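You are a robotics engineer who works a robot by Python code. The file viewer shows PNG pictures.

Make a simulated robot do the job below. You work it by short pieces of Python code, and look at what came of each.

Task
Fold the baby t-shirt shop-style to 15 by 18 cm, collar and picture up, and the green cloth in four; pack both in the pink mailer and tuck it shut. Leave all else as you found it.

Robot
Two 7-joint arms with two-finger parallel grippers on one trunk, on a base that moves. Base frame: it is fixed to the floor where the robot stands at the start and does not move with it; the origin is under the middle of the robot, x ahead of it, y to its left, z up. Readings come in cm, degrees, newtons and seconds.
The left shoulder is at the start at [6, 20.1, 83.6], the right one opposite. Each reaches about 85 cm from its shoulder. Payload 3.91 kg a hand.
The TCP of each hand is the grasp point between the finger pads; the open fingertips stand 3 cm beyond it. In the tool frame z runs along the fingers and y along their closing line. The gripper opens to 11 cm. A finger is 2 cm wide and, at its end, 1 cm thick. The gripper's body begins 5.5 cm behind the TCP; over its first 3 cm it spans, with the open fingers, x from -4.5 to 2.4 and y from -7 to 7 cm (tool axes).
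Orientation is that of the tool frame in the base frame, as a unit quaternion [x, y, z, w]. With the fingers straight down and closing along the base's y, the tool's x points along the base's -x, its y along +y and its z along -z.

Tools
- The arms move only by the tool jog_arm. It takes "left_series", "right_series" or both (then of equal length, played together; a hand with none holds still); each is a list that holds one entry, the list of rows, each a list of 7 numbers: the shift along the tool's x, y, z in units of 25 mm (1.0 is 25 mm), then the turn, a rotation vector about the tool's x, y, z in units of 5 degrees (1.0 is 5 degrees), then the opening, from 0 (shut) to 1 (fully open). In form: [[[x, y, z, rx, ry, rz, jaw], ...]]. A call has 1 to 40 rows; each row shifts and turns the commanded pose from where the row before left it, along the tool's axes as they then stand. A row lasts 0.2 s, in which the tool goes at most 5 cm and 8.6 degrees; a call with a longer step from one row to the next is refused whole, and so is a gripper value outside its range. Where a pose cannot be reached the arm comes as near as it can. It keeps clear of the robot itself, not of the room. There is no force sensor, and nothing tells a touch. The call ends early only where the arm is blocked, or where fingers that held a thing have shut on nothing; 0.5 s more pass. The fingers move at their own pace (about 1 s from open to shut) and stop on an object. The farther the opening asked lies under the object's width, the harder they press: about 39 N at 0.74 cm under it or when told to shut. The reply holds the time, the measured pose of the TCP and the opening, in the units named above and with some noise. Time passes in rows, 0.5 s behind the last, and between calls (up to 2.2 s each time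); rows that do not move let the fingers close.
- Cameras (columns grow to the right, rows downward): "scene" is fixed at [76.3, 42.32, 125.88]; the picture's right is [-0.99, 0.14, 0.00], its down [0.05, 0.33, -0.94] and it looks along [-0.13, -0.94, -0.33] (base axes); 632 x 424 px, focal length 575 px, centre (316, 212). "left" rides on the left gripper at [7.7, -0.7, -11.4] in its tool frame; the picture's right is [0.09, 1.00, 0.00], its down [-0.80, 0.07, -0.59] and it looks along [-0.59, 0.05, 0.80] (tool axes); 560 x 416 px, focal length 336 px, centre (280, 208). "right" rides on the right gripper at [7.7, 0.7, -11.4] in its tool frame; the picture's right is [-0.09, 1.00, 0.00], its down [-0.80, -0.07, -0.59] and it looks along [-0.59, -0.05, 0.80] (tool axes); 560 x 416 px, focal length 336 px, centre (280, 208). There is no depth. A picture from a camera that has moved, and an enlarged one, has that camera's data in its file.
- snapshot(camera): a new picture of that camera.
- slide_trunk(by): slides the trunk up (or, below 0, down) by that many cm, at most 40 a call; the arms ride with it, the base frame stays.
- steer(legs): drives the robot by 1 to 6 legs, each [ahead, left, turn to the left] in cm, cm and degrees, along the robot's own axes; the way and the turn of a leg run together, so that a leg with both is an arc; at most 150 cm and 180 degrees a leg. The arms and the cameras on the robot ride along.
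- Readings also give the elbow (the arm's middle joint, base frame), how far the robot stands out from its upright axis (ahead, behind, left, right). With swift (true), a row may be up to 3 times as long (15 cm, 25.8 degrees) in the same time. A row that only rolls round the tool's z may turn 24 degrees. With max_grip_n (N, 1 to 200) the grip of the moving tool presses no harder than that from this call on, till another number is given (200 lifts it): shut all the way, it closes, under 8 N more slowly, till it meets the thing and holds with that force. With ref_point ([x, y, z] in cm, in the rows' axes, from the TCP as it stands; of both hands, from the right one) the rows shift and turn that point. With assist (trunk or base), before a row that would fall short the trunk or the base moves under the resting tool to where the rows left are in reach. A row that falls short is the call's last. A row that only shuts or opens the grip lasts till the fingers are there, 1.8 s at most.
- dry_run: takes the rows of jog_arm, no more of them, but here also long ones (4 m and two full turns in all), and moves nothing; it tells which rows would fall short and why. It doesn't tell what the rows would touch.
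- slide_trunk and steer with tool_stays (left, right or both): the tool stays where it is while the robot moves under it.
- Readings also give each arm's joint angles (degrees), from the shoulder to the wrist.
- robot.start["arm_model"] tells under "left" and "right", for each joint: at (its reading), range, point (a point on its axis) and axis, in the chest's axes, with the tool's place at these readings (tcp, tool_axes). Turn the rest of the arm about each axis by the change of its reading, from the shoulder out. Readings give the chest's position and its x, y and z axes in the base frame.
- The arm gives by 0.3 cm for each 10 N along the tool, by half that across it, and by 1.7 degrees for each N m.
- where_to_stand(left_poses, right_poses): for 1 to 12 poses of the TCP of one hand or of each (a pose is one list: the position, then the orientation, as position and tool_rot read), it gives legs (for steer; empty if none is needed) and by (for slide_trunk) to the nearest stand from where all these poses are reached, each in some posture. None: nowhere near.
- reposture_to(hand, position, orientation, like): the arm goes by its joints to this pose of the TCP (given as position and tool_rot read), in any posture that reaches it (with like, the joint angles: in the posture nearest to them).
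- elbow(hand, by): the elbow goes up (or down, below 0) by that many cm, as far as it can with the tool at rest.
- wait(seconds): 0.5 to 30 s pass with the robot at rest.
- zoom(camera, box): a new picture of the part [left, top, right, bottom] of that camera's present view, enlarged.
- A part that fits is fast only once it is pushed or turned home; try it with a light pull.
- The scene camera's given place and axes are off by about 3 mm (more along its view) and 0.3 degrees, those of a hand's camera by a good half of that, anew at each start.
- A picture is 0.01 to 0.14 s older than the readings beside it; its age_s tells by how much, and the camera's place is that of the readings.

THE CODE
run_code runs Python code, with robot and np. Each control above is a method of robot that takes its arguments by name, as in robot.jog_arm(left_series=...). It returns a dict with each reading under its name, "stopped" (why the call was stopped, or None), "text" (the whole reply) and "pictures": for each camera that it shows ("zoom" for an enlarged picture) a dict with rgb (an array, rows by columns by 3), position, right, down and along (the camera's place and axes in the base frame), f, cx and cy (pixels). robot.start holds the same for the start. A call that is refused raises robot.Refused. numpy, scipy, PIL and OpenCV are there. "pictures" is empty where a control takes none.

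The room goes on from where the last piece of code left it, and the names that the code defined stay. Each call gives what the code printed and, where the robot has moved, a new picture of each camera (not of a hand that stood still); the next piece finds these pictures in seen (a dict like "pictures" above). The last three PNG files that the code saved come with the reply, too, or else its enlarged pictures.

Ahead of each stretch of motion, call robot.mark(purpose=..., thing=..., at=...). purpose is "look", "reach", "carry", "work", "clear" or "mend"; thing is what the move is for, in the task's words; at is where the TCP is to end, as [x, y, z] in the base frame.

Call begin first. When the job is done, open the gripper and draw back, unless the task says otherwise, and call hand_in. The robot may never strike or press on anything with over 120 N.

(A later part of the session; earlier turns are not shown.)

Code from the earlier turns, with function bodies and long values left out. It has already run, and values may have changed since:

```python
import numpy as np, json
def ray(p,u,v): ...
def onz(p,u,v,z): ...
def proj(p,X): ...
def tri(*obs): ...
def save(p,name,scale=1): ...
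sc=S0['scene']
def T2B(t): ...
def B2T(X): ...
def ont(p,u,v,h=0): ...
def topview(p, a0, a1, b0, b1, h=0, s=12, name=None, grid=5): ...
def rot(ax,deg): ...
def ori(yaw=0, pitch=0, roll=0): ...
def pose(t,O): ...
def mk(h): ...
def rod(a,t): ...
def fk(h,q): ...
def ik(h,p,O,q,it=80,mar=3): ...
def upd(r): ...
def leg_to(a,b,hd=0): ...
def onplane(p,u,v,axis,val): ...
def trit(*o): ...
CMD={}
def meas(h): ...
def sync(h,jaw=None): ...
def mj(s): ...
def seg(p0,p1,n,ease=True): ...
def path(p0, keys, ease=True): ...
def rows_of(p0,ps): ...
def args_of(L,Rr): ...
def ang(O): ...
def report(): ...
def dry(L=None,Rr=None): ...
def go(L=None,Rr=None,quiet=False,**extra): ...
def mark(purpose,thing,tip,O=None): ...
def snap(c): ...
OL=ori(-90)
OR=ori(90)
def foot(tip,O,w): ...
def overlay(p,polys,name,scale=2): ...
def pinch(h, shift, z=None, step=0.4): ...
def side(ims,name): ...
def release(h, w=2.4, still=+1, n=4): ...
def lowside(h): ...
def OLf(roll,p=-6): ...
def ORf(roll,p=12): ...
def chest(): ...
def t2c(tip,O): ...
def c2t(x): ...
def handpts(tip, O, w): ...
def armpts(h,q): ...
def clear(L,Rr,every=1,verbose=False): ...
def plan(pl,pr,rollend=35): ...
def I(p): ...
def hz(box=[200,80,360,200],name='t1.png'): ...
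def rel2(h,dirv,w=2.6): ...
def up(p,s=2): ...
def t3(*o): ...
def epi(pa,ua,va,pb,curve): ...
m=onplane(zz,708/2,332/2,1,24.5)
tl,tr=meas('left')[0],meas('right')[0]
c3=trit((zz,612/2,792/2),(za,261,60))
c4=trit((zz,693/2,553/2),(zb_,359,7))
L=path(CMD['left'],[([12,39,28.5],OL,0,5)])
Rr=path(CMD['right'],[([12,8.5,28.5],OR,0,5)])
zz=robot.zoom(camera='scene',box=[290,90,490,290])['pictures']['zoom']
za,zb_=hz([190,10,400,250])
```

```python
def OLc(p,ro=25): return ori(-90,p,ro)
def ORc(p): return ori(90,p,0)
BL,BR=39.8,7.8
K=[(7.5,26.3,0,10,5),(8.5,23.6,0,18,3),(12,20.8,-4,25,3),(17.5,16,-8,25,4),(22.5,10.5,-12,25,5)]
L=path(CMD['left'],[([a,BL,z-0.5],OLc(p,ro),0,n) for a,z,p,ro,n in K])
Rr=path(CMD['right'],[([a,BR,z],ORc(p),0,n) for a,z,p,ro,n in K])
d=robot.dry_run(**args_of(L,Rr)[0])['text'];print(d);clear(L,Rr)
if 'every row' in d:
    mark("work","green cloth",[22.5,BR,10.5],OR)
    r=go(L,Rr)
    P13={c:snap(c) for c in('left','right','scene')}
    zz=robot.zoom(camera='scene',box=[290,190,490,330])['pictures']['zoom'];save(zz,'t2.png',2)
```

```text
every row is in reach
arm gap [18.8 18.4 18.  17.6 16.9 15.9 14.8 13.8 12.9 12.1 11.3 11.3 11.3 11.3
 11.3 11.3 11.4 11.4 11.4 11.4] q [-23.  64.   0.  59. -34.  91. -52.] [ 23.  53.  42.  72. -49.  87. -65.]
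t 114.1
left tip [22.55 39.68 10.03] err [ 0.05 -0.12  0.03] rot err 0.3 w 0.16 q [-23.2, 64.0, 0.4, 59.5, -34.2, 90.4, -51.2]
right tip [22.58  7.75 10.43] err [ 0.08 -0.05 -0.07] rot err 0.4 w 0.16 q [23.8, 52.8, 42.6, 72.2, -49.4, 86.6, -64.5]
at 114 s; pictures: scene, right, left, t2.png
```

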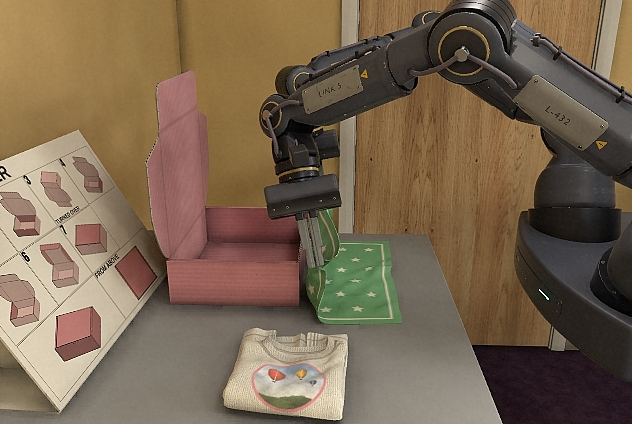

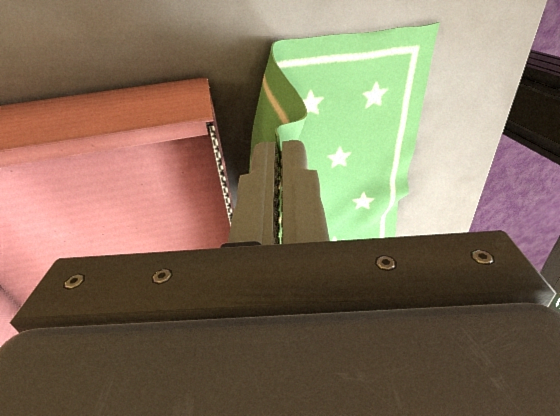

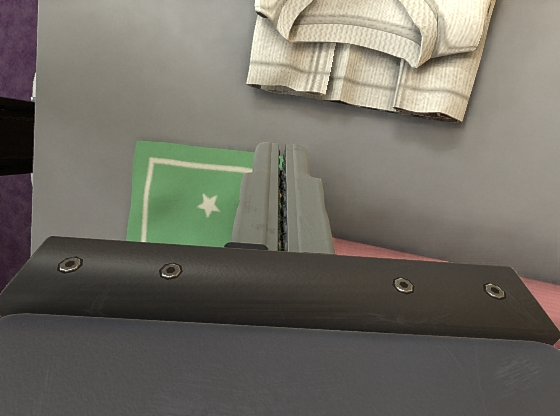

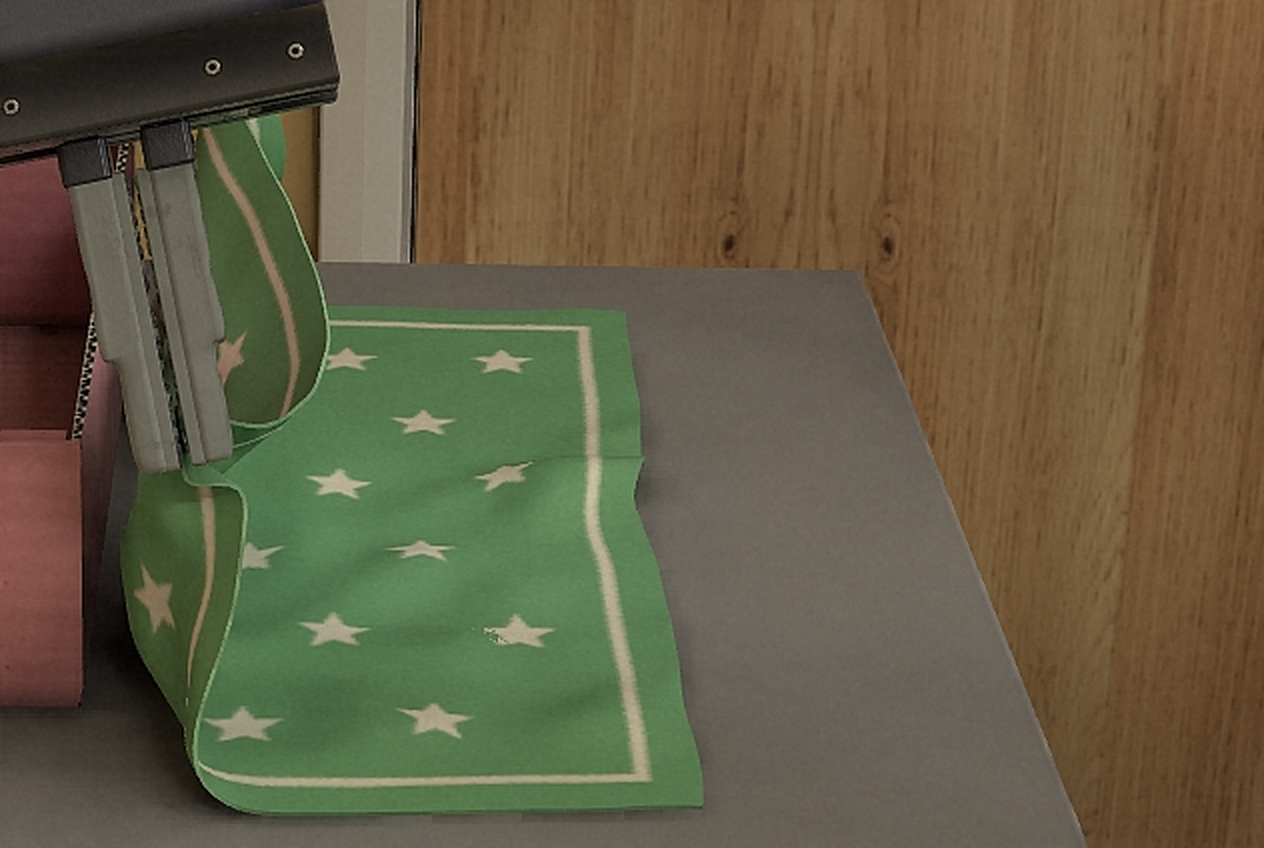

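```python
print('C3',ont(zz,703/2,805/2,0.15),ont(P13['left'],136,141,0.15),'C4',ont(zz,626/2,312/2,0.15),ont(P13['right'],438,22,0.15))
print('left side',ont(zz,260/2,812/2,0.15),ont(P13['left'],255,153,0.15),'right side',ont(zz,330/2,307/2,0.15),ont(P13['right'],290,40,0.15))
print('free edge',[ont(zz,u/2,v/2,0.15) for u,v in((640,440),(637,510),(665,590),(683,720))])
topview(P13['right'],2,28,0,30,h=0.15,s=20,grid=2,name='t1.png')
```

```text
C3 [ 9.7  38.75  0.15] [ 9.15 38.52  0.15] C4 [8.92 5.07 0.15] [8.38 4.79 0.15]
left side [21.08 39.53  0.15] [19.16 39.26  0.15] right side [19.22  5.    0.15] [19.32  4.61  0.15]
free edge [array([ 9.36, 15.93,  0.15]), array([ 9.9 , 21.14,  0.15]), array([ 9.55, 26.52,  0.15]), array([ 9.78, 34.27,  0.15])]
at 114 s; pictures: t1.png
```

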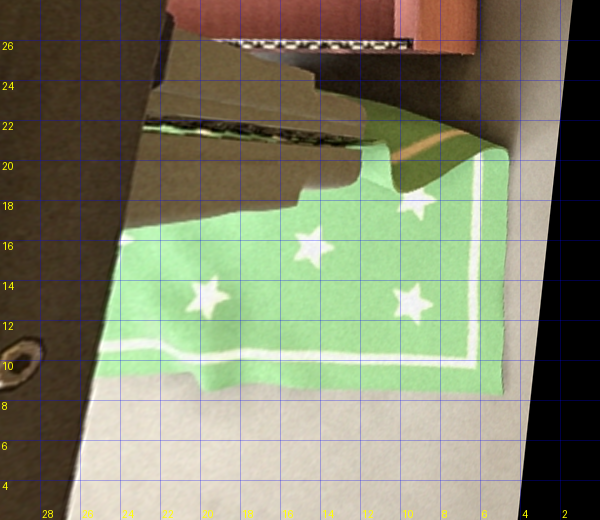

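```python
K=[(19.3,10.8,-2,0.4,4),(14,7.2,14,0.85,5),(10.6,2.0,26,1,5)]
L=path(CMD['left'],[([a,39.8-0.7*s,z],OLc(p,25),0,n) for a,z,p,s,n in K])
Rr=path(CMD['right'],[([a-0.1,7.8-2.0*s,z],ORc(p),0,n) for a,z,p,s,n in K])
d=robot.dry_run(**args_of(L,Rr)[0])['text'];print(d);clear(L,Rr)
if 'every row' in d:
    mark("work","green cloth",[10.5,5.8,2],ORc(26))
    r=go(L,Rr)
    P14={c:snap(c) for c in('left','right','scene')}
    zz=robot.zoom(camera='scene',box=[300,215,450,335])['pictures']['zoom'];save(zz,'t2.png',2)
```

```text
every row is in reach
arm gap [11.4 11.5 11.6 11.7 11.8 12.  12.2 12.4 12.6 12.7 12.9 13.1 13.3 13.5] q [-50.  56. -14. 119. -74.  40.  12.] [  45.   34.   35.  134. -121.   32.    2.]
t 117.4
left tip [10.58 39.    2.06] err [-0.02 -0.1   0.06] rot err 0.5 w 0.16 q [-51.0, 56.0, -15.9, 118.9, -73.3, 38.5, 11.3]
right tip [10.51  5.78  1.99] err [ 0.01 -0.02 -0.01] rot err 0.5 w 0.16 q [46.3, 34.8, 37.1, 134.2, -120.7, 32.4, 1.4]
at 118 s; pictures: scene, right, left, t2.png
```

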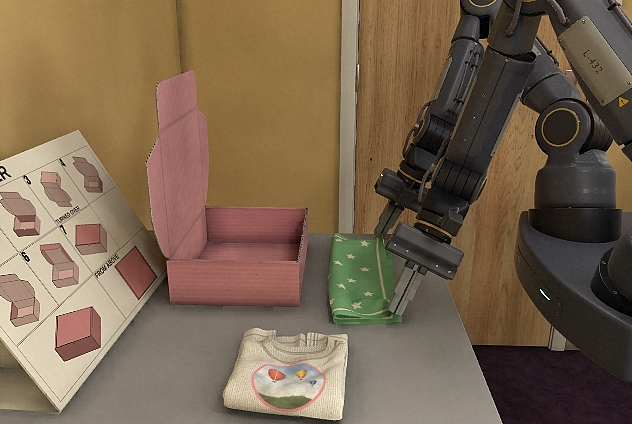

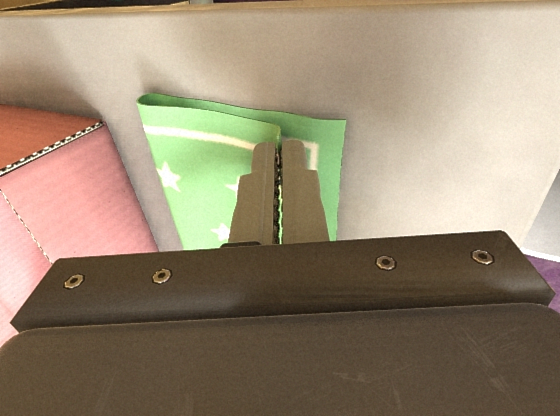

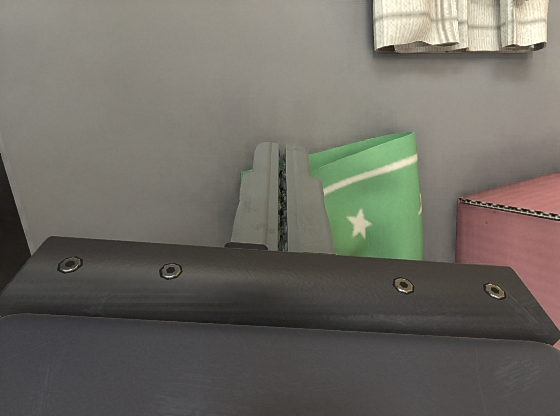

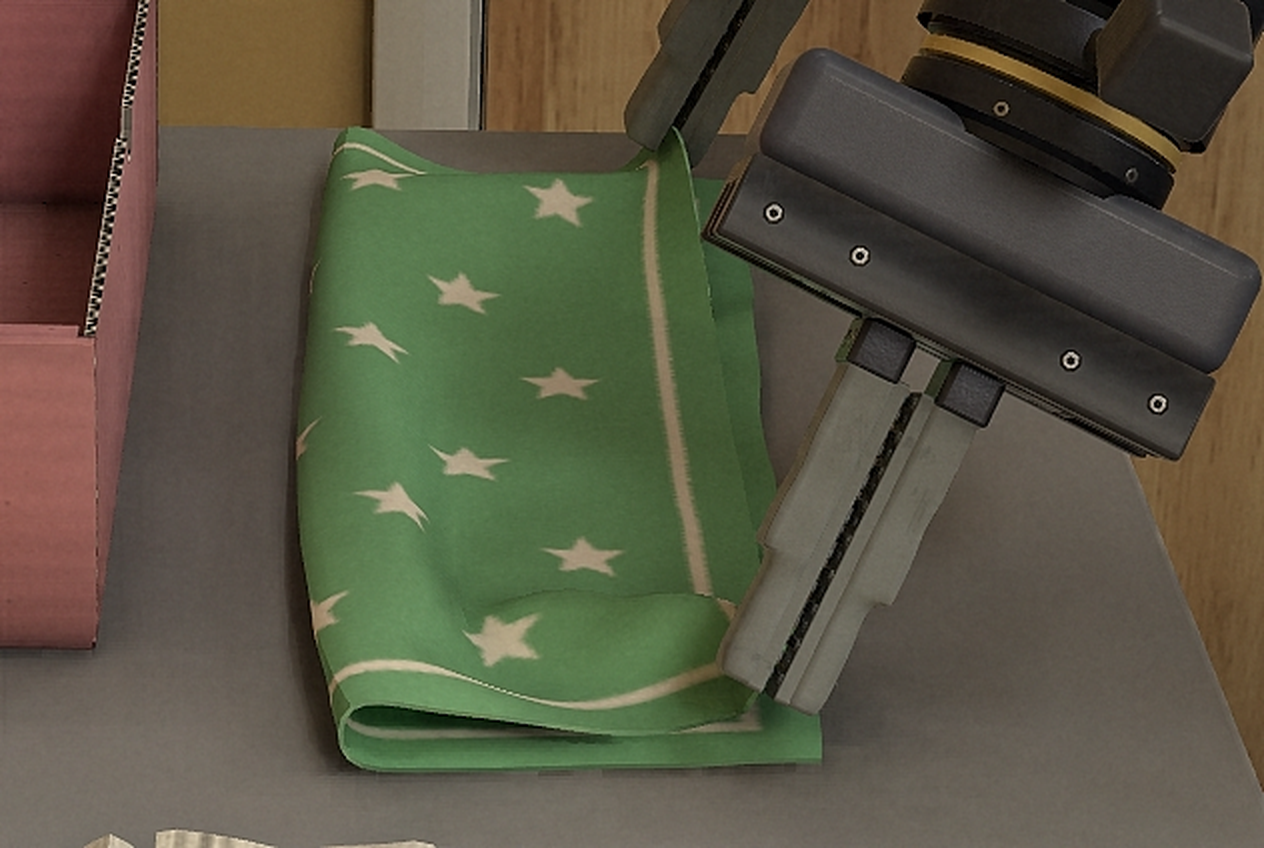

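```python
r=go(path(CMD['left'],[([9.6,39.1,1.7],OLc(26),0,3)]),path(CMD['right'],[([9.8,5.7,1.4],ORc(26),0,3)]),quiet=True)
L=rel2('left',[-0.8,0.2,0.5],2.4);Rr=rel2('right',[-0.8,0,0.5],2.4)
L+=path(L[-1],[([7.2,40.3,4.5],OLc(22,20),2.6,3),([12,40,14],ori(-90,0,0),3,6)])
Rr+=path(Rr[-1],[([7.2,5.5,4.3],ORc(22),2.6,3),([12,6,14],ori(80,0,0),3,6)])
d=robot.dry_run(**args_of(L,Rr)[0])['text'];print(d);clear(L,Rr)
if 'every row' in d:
    mark("clear","green cloth",[12,6,14],OR)
    r=go(L,Rr)
    P15={c:snap(c) for c in('left','right','scene')}
    zz=robot.zoom(camera='scene',box=[300,215,450,335])['pictures']['zoom'];save(zz,'t2.png',2)
    side([topview(P15['left'],4,26,22,44,h=0.3,s=24,grid=2),topview(P15['right'],4,26,0,22,h=0.3,s=24,grid=2)],'t1.png')
```

```text
every row is in reach
arm gap [13.5 13.6 13.6 13.7 13.7 14.5 15.6 16.4 17.3 18.3 19.3 20.4 21.6 23. ] q [-18.  31.   5. 104. -26.  57. -51.] [ 37.  26.  45. 107. -43.  64. -52.]
t 122.3
left tip [12.   39.94 14.1 ] err [ 0.   -0.06  0.1 ] rot err 0.3 w 2.85 q [-18.2, 30.7, 5.8, 103.7, -25.8, 56.8, -50.5]
right tip [12.    6.01 14.  ] err [0.   0.01 0.  ] rot err 0.6 w 3.08 q [36.8, 25.3, 44.4, 107.0, -42.4, 63.5, -52.7]
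at 122 s; pictures: scene, right, left, t2.png, t1.png
```

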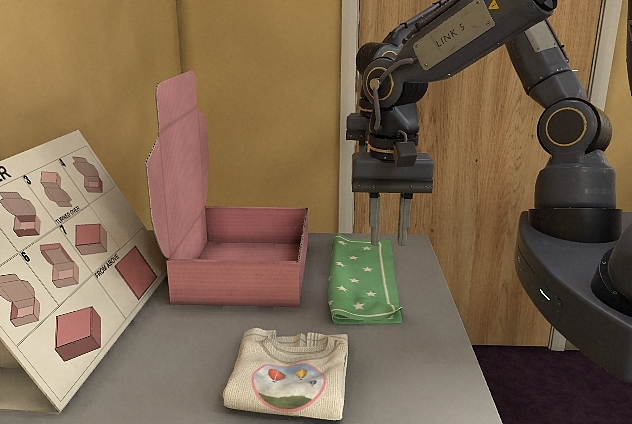

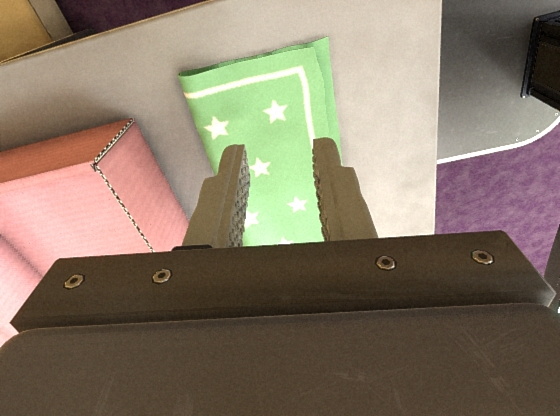

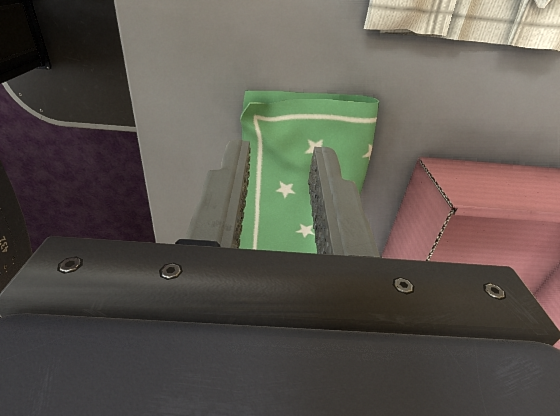

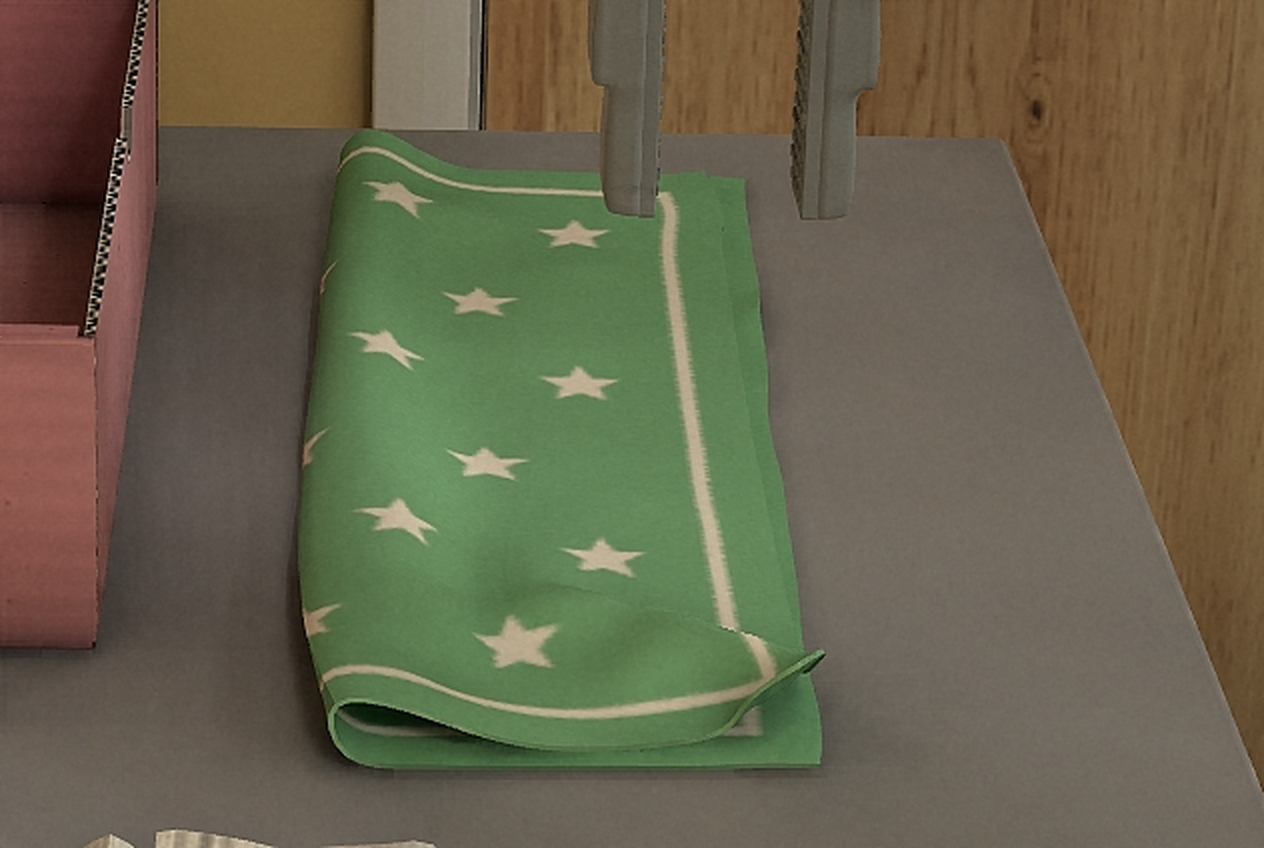

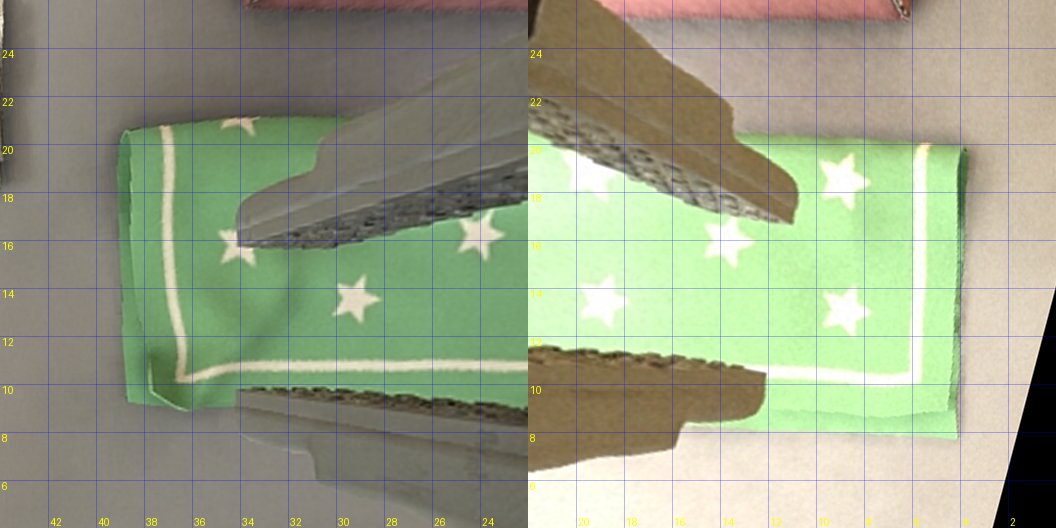

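```python
OE=ori(0,0,5)
Rr=path(CMD['right'],[([13.5,5.4,6],ori(15,0,4),3.2,9),([13.8,5.25,0.8],OE,3.2,4),([13.8,5.25,0.02],OE,3.2,2)])
L=path(CMD['left'],[([20,66,20],ori(-50,0,0),3.2,13)])
d=robot.dry_run(**args_of(L,Rr)[0])['text'];print(d);dry(L,Rr)
if 'every row' in d:
    mark("reach","green cloth",[13.8,5.25,0.1],OE)
    r=go(L,Rr)
    robot.zoom(camera='right',box=[190,70,370,205])
```

```text
every row is in reach
left_series 15 rows; max step 3.2 cm 3.1 deg
right_series 15 rows; max step 1.5 cm 7.2 deg
every row is in reach
t 125.9
left tip [20.01 66.02 19.99] err [ 0.01  0.02 -0.01] rot err 0.3 w 3.16 q [4.5, 26.7, -6.8, 79.3, -17.9, 71.4, -55.2]
right tip [13.85  5.31  0.26] err [0.05 0.06 0.24] rot err 0.4 w 3.04 q [27.2, 40.1, 19.4, 105.9, -44.0, 40.6, 22.6]
at 126 s; pictures: scene, right, left, 224_zoom.png
```

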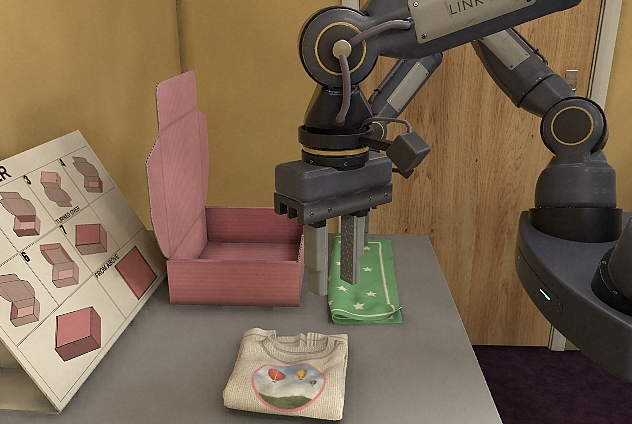

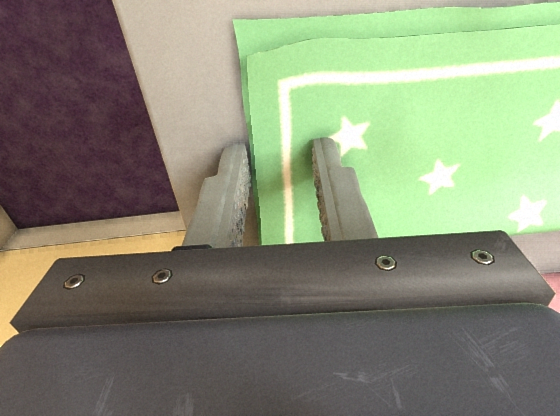

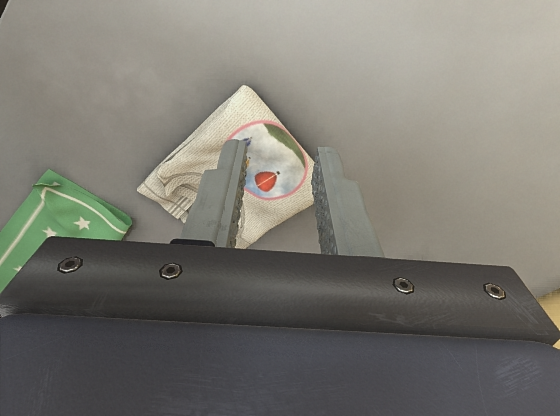

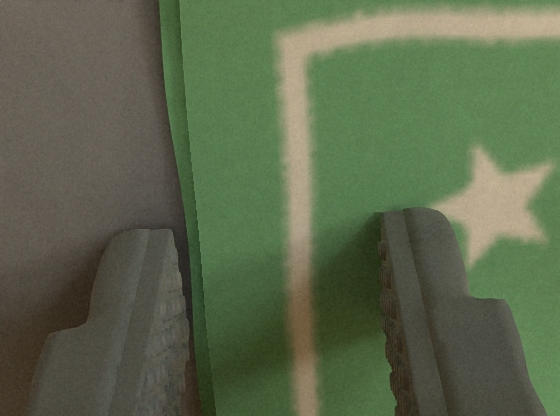

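```python
ps=pinch('right',[0,1.25,0],0.05)
ps=[(t,ori(0,0,5+5*min(1,(i+1)/5)),w) for i,(t,O,w) in enumerate(ps)]
r=go(None,ps)
robot.zoom(camera='right',box=[190,40,370,175])
```

```text
t 128.3
left tip [20.01 66.   20.01] err [0.01 0.   0.01] rot err 0.3 w 3.16 q [4.4, 26.7, -6.7, 79.3, -17.9, 71.4, -55.2]
right tip [13.92  6.53  0.35] err [0.12 0.03 0.3 ] rot err 0.5 w 0.35 q [31.2, 40.9, 23.1, 105.3, -39.4, 40.4, 17.7]
at 128 s; pictures: scene, right, 227_zoom.png
```

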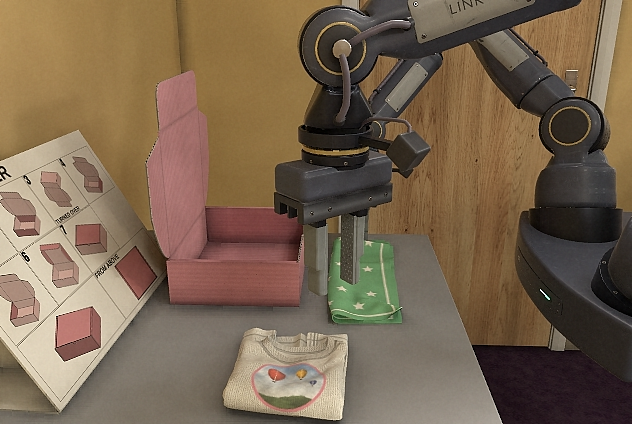

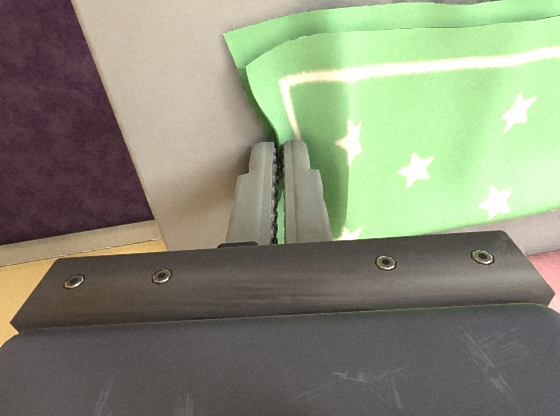

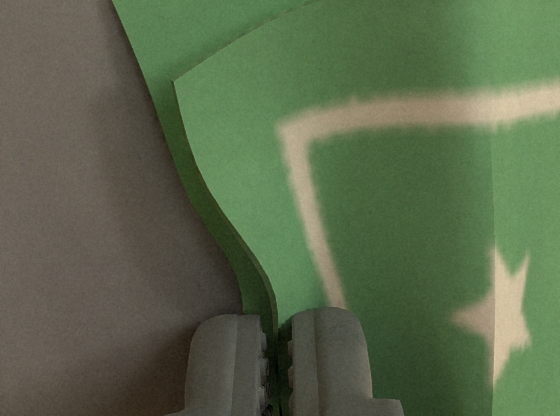

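```python
mark("work","green cloth",[14.6,36,2],ori(0,0,-30))
r=go(None,path(CMD['right'],[([13.8,6.5,3.5],ori(0,0,10),0,4)]))
robot.zoom(camera='right',box=[170,20,390,185]);robot.zoom(camera='scene',box=[320,210,420,277])
```

```text
t 130.1
left tip [20.03 65.99 20.03] err [ 0.03 -0.01  0.03] rot err 0.3 w 3.16 q [4.4, 26.6, -6.7, 79.3, -17.9, 71.5, -55.2]
right tip [13.83  6.43  3.44] err [ 0.03 -0.07 -0.06] rot err 0.3 w 0.2 q [32.3, 36.9, 26.6, 105.6, -37.4, 44.8, 17.1]
at 130 s; pictures: scene, right, 230_zoom.png, 231_zoom.png
```

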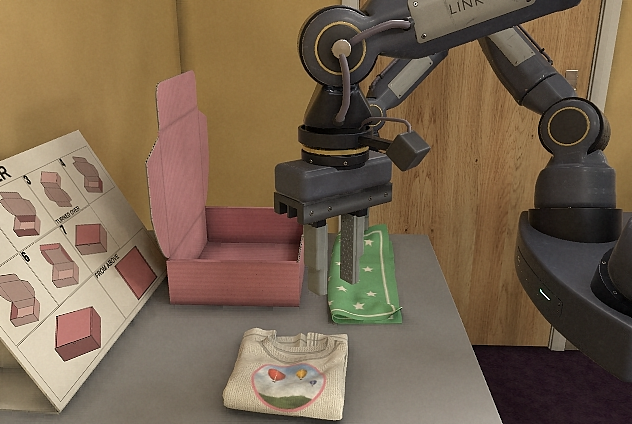

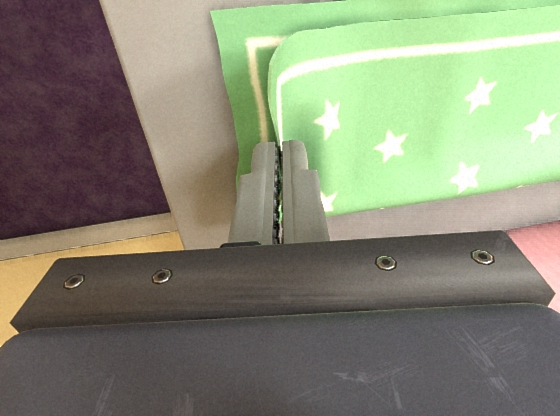

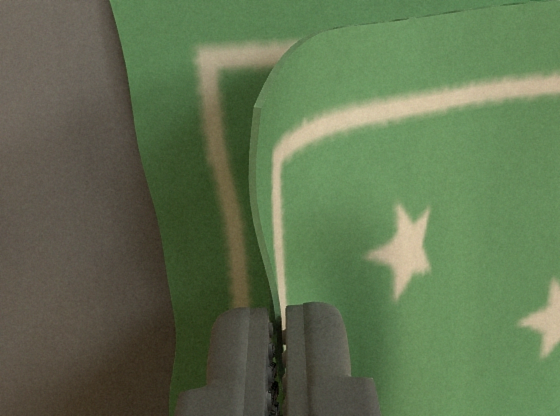

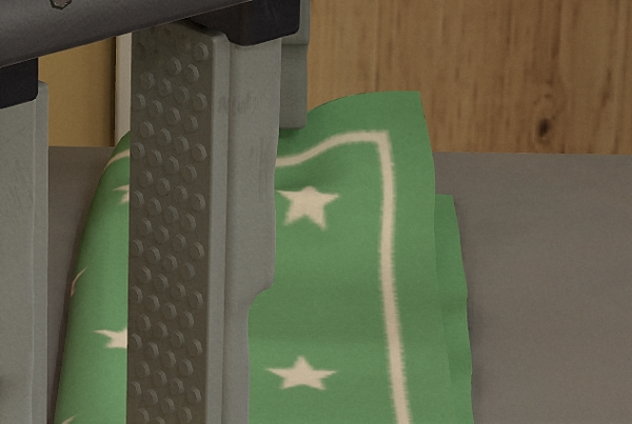

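```python
mark("mend","green cloth",[13.8,6.5,0.1],ori())
O0=ori()
Rr=path(CMD['right'],[([13.7,5.7,1.7],ori(0,0,10),0,3)])
Rr+=path(Rr[-1],[([13.7,5.3,1.9],ori(0,0,8),2.2,2),([13.7,5.5,2.6],ori(0,0,3),3.4,3),([13.8,6.5,1.8],O0,3.4,3)])
r=go(None,Rr)
p=robot.zoom(camera='right',box=[170,20,390,185])['pictures']['zoom'];overlay(p,foot([13.8,6.5,0.3],O0,3.4),'t1.png')
```

```text
t 132.6
left tip [20.03 66.01 20.01] err [0.03 0.01 0.01] rot err 0.3 w 3.16 q [4.4, 26.6, -6.7, 79.3, -17.9, 71.5, -55.2]
right tip [13.85  6.48  1.74] err [ 0.05 -0.02 -0.06] rot err 0.2 w 3.39 q [21.1, 38.6, 18.0, 107.2, -47.9, 43.7, 30.6]
at 133 s; pictures: scene, right, t1.png
```

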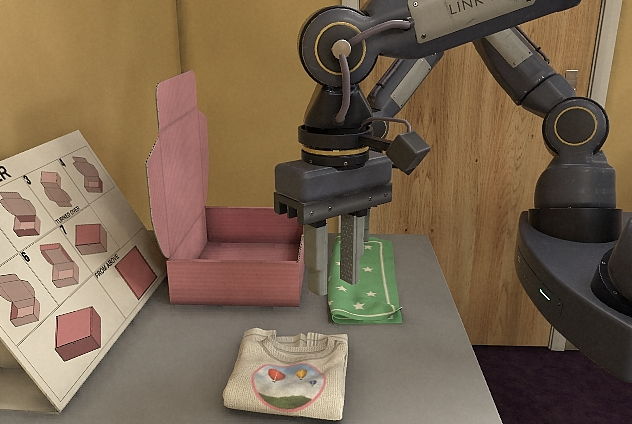

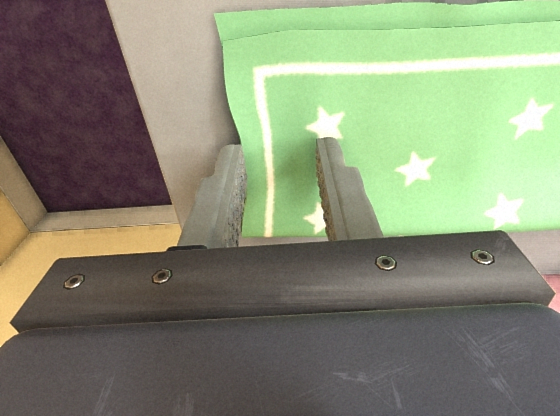

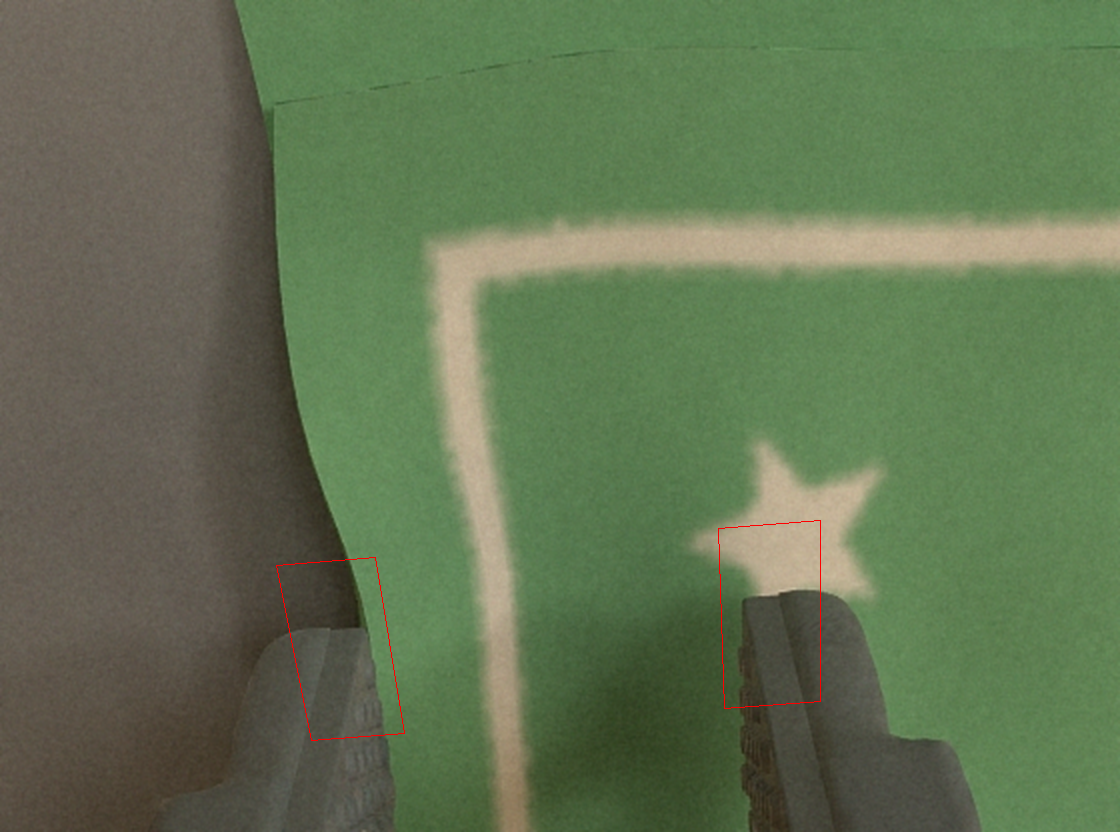

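```python
r=go(None,path(CMD['right'],[([13.8,7.3,0.8],O0,3.4,2),([13.8,7.3,0.08],O0,3.4,2)]))
a=robot.zoom(camera='right',box=[190,40,370,175])['pictures']['zoom']
r=go(None,pinch('right',[0,1.2,0],0.1))
b=robot.zoom(camera='right',box=[190,40,370,175])['pictures']['zoom'];side([I(a),I(b)],'t1.png')
```

```text
t 133.7
left tip [19.98 66.02 20.04] err [-0.02  0.02  0.04] rot err 0.3 w 3.16 q [4.4, 26.6, -6.7, 79.3, -17.9, 71.4, -55.2]
right tip [13.81  7.26  0.25] err [ 0.01 -0.04  0.17] rot err 0.1 w 3.39 q [19.5, 40.9, 16.4, 107.3, -49.7, 41.7, 33.2]
t 136.3
left tip [20.02 66.01 20.01] err [0.02 0.01 0.01] rot err 0.3 w 3.16 q [4.4, 26.6, -6.7, 79.2, -17.9, 71.5, -55.2]
right tip [13.88  8.46  0.24] err [ 0.08 -0.04  0.14] rot err 0.4 w 0.23 q [17.4, 41.4, 16.0, 107.6, -50.2, 41.6, 35.4]
at 136 s; pictures: scene, right, t1.png
```

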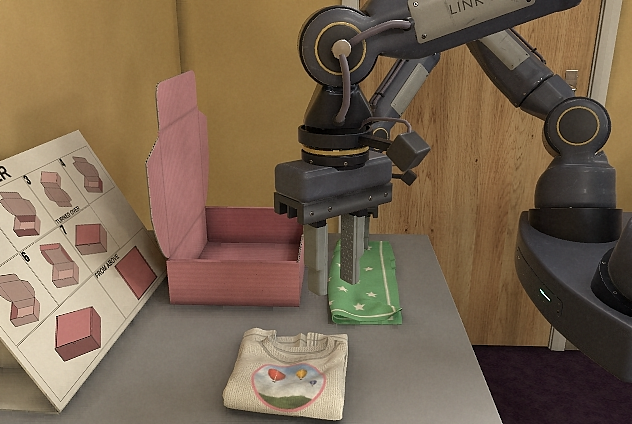

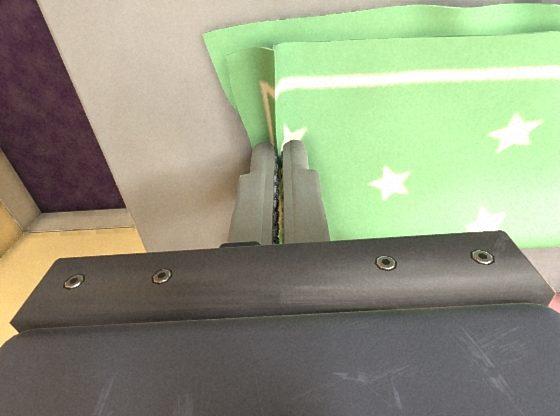

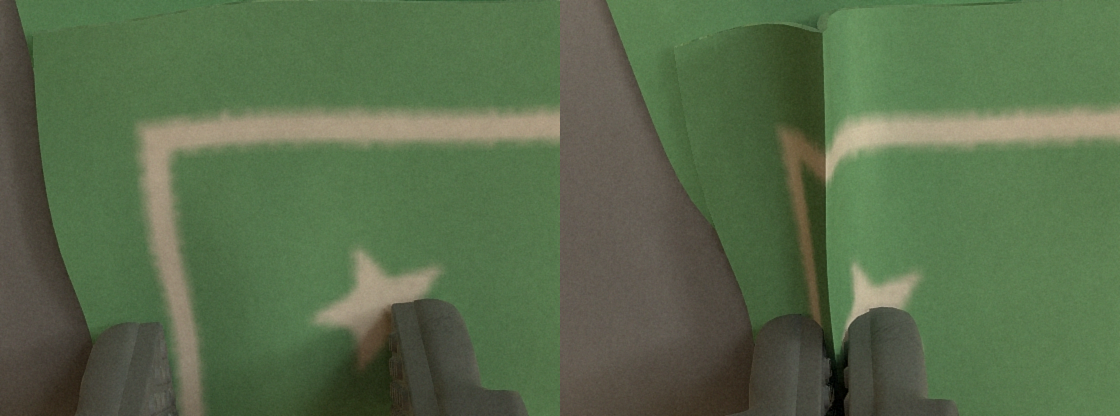

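```python
mark("work","green cloth",[14.6,35,2],ori(0,0,-30))
r=go(None,path(CMD['right'],[([13.8,8.6,3.5],ori(0,0,0),0,4)]))
robot.zoom(camera='right',box=[170,20,390,185]);robot.zoom(camera='scene',box=[320,210,420,277])
```

```text
t 137.5
left tip [20.02 66.01 20.02] err [0.02 0.01 0.02] rot err 0.3 w 3.16 q [4.4, 26.6, -6.7, 79.3, -17.9, 71.5, -55.2]
right tip [13.78  8.6   3.43] err [-0.02  0.   -0.07] rot err 0.1 w 0.23 q [17.5, 37.1, 18.4, 107.8, -46.2, 45.6, 32.8]
at 138 s; pictures: scene, right, 242_zoom.png, 243_zoom.png
```

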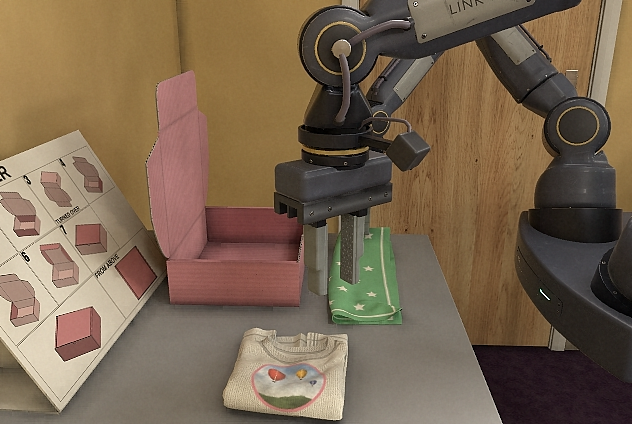

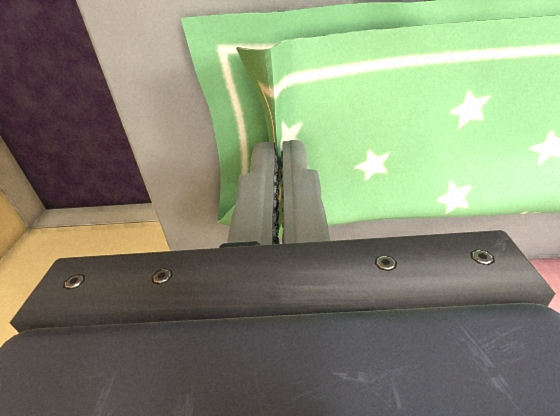

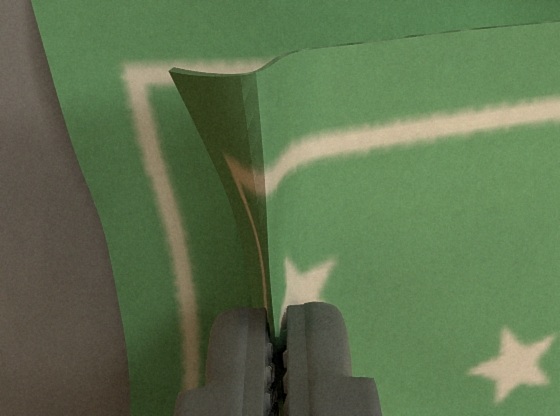

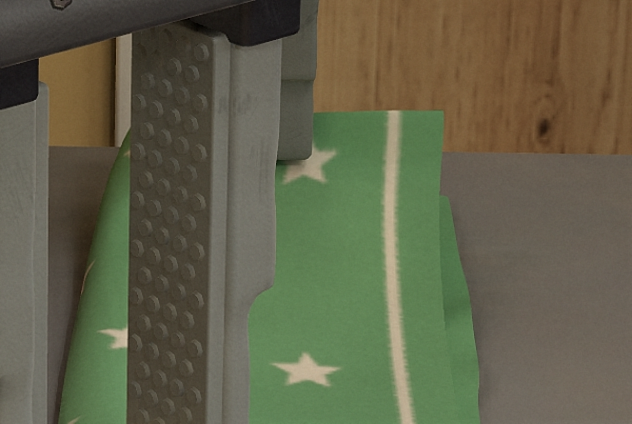

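```python
p=snap('right')
print('right edge',[ont(p,u,v,0) for u,v in((76,2),(130,150),(167,247))])
print('floor/wall',[ont(p,u,v,-80) for u,v in((22,222),(150,208),(0,170))],[ont(sc,u,v,-80) for u,v in((475,345),(550,349))])
print('lower edge',[ont(p,u,v,0.1) for u,v in((182,19),(215,130),(222,220))],'near edge',[ont(p,u,v,0.1) for u,v in((300,8),(400,2))])
OS=ori(0,0,72)
Rr=path(CMD['right'],[([13.8,7.5,1.0],O0,0,3),([13.8,1.6,0.9],ori(0,0,15),0,8)])
R2=path(Rr[-1],[([13.8,1,2.5],ori(0,0,20),2.6,3),([13.8,-5,3],ori(0,0,55),2.6,5),([13.8,-4.5,0.9],OS,2.6,3),([13.8,-0.9,0],OS,2.6,4)])
dry(None,Rr+R2);clear(None,Rr+R2,every=5)
```

```text
right edge [array([ 6.78, -0.02,  0.  ]), array([14.21, -0.19,  0.  ]), array([21.98, -0.24,  0.  ])]
floor/wall [array([ 76.51, -93.86, -80.  ]), array([ 74.24, -43.98, -80.  ]), array([ 54.46, -89.07, -80.  ])] [array([-36.  , -84.04, -80.  ]), array([-64.99, -82.24, -80.  ])]
lower edge [array([7.85, 4.63, 0.1 ]), array([13.37,  5.05,  0.1 ]), array([19.78,  4.23,  0.1 ])] near edge [array([ 7.88, 10.1 ,  0.1 ]), array([ 8.04, 14.61,  0.1 ])]
right_series 26 rows; max step 2.0 cm 7.0 deg
every row is in reach
arm gap [28.7 28.7 28.7 28.7 28.7 28.7] q [  4.  27.  -7.  79. -18.  71. -55.] [ 67.  73.  45.  64.  -3.  86. -34.]
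at 138 s; pictures: scene
```

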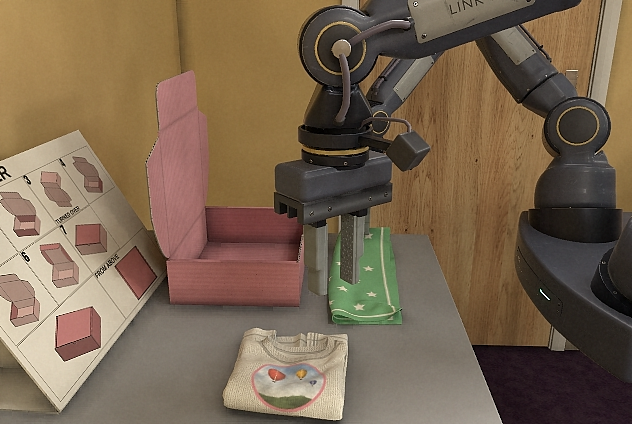

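```python
mark("mend","green cloth",[13.8,1.5,1.4],ori(0,0,20))
Rr=path(CMD['right'],[([13.8,7.2,1.6],ori(0,0,3),0,3),([13.8,1.5,1.4],ori(0,0,20),0,7)])
r=go(None,Rr)
p=snap('right');topview(p,4,24,-6,16,h=0.15,s=26,grid=2,name='t1.png')
robot.zoom(camera='scene',box=[310,215,450,325])
```

```text
t 139.9
left tip [20.02 65.95 20.03] err [ 0.02 -0.05  0.03] rot err 0.3 w 3.16 q [4.4, 26.6, -6.7, 79.3, -17.9, 71.5, -55.2]
right tip [13.8   1.38  1.31] err [-0.   -0.12 -0.09] rot err 0.5 w 0.23 q [48.3, 41.9, 32.6, 98.8, -28.8, 47.6, -2.9]
at 140 s; pictures: scene, right, t1.png
```

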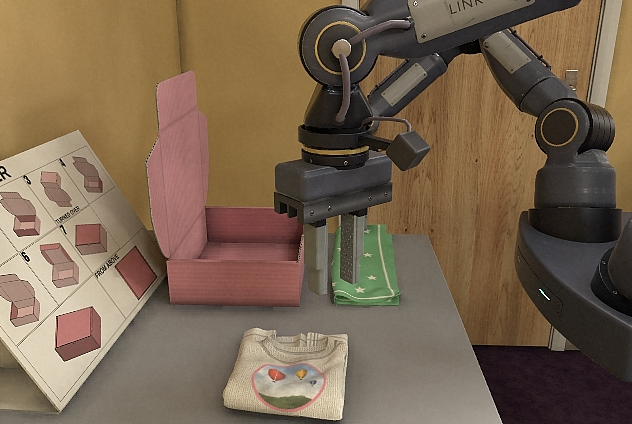

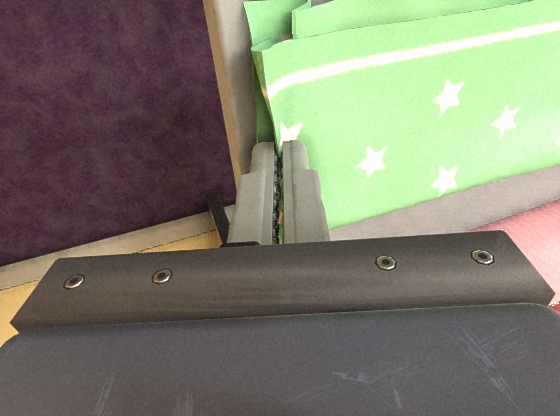

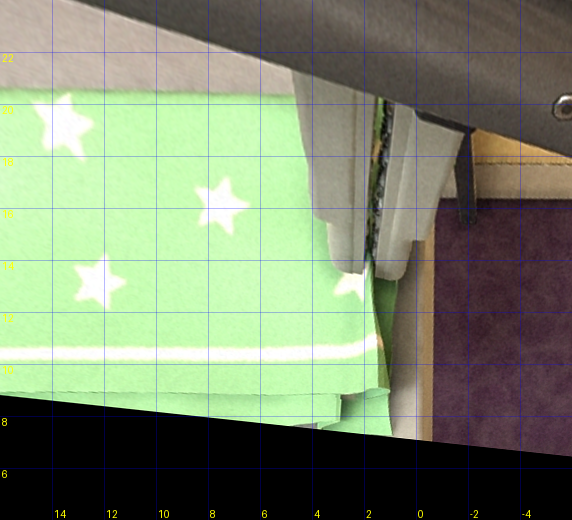

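```python
a=robot.zoom(camera='right',box=[200,0,400,150])['pictures']['zoom'];save(a,'t1.png',2)
b=robot.zoom(camera='scene',box=[330,212,420,272])['pictures']['zoom'];save(b,'t2.png',2)
c=robot.zoom(camera='scene',box=[320,265,420,325])['pictures']['zoom'];save(c,'t3.png',1)
```

```text
at 140 s; pictures: t1.png, t2.png, t3.png
```

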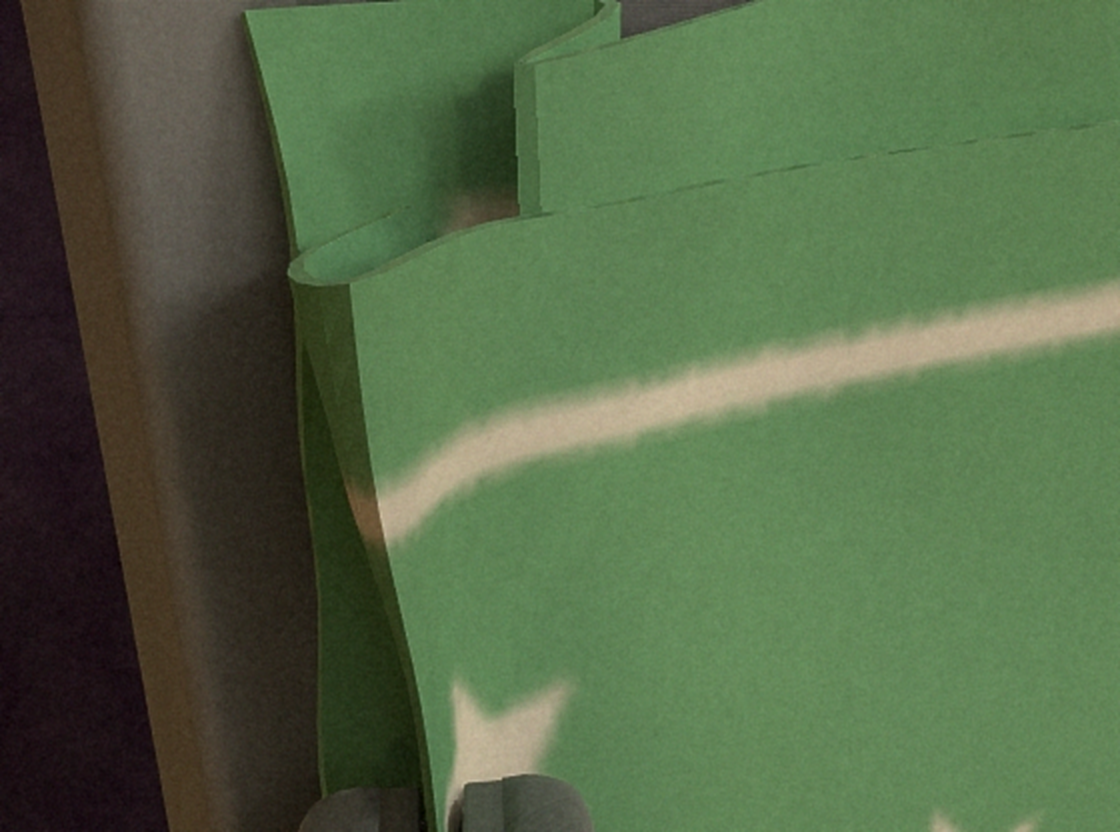

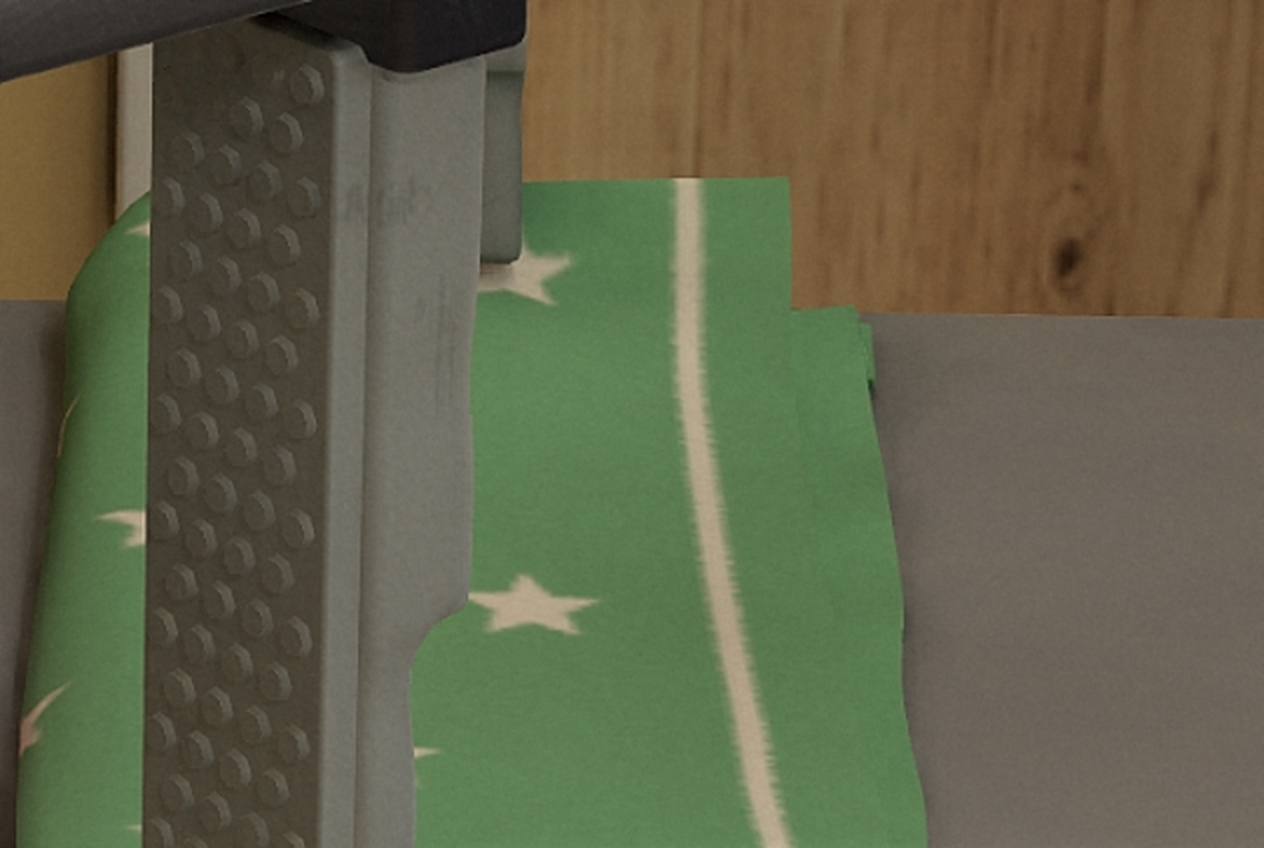

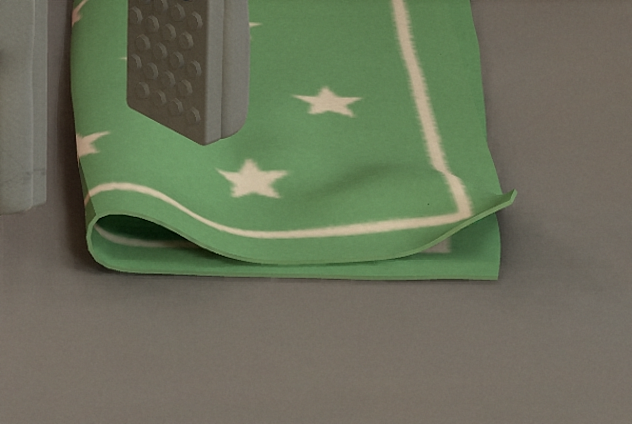

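```python
Rr=path(CMD['right'],[([13.8,1.2,3.8],ori(0,0,25),0,4),([13.8,1.0,3.6],ori(0,0,30),0,2)])
Rr+=path(Rr[-1],[([13.8,0.6,3.8],ori(0,0,32),2.8,3),([13.8,-3,6],ori(0,0,45),3,3),([13.8,-7.5,3],ori(0,0,70),3,5)])
dry(None,Rr)
mark("mend","green cloth",[13.8,-1,0],OS)
r=go(None,Rr)
a=robot.zoom(camera='right',box=[140,0,460,240])['pictures']['zoom'];save(a,'t1.png',2)
b=robot.zoom(camera='scene',box=[330,212,420,272])['pictures']['zoom'];save(b,'t2.png',1)
```

```text
right_series 17 rows; max step 1.9 cm 5.0 deg
every row is in reach
t 144.4
left tip [20.03 65.91 20.04] err [ 0.03 -0.09  0.04] rot err 0.3 w 3.16 q [4.5, 26.7, -6.8, 79.3, -17.9, 71.3, -55.2]
right tip [13.88 -7.49  2.89] err [ 0.08  0.01 -0.11] rot err 0.4 w 2.85 q [66.6, 71.4, 45.8, 53.2, -3.5, 97.7, -34.3]
at 144 s; pictures: scene, right, t1.png, t2.png
```

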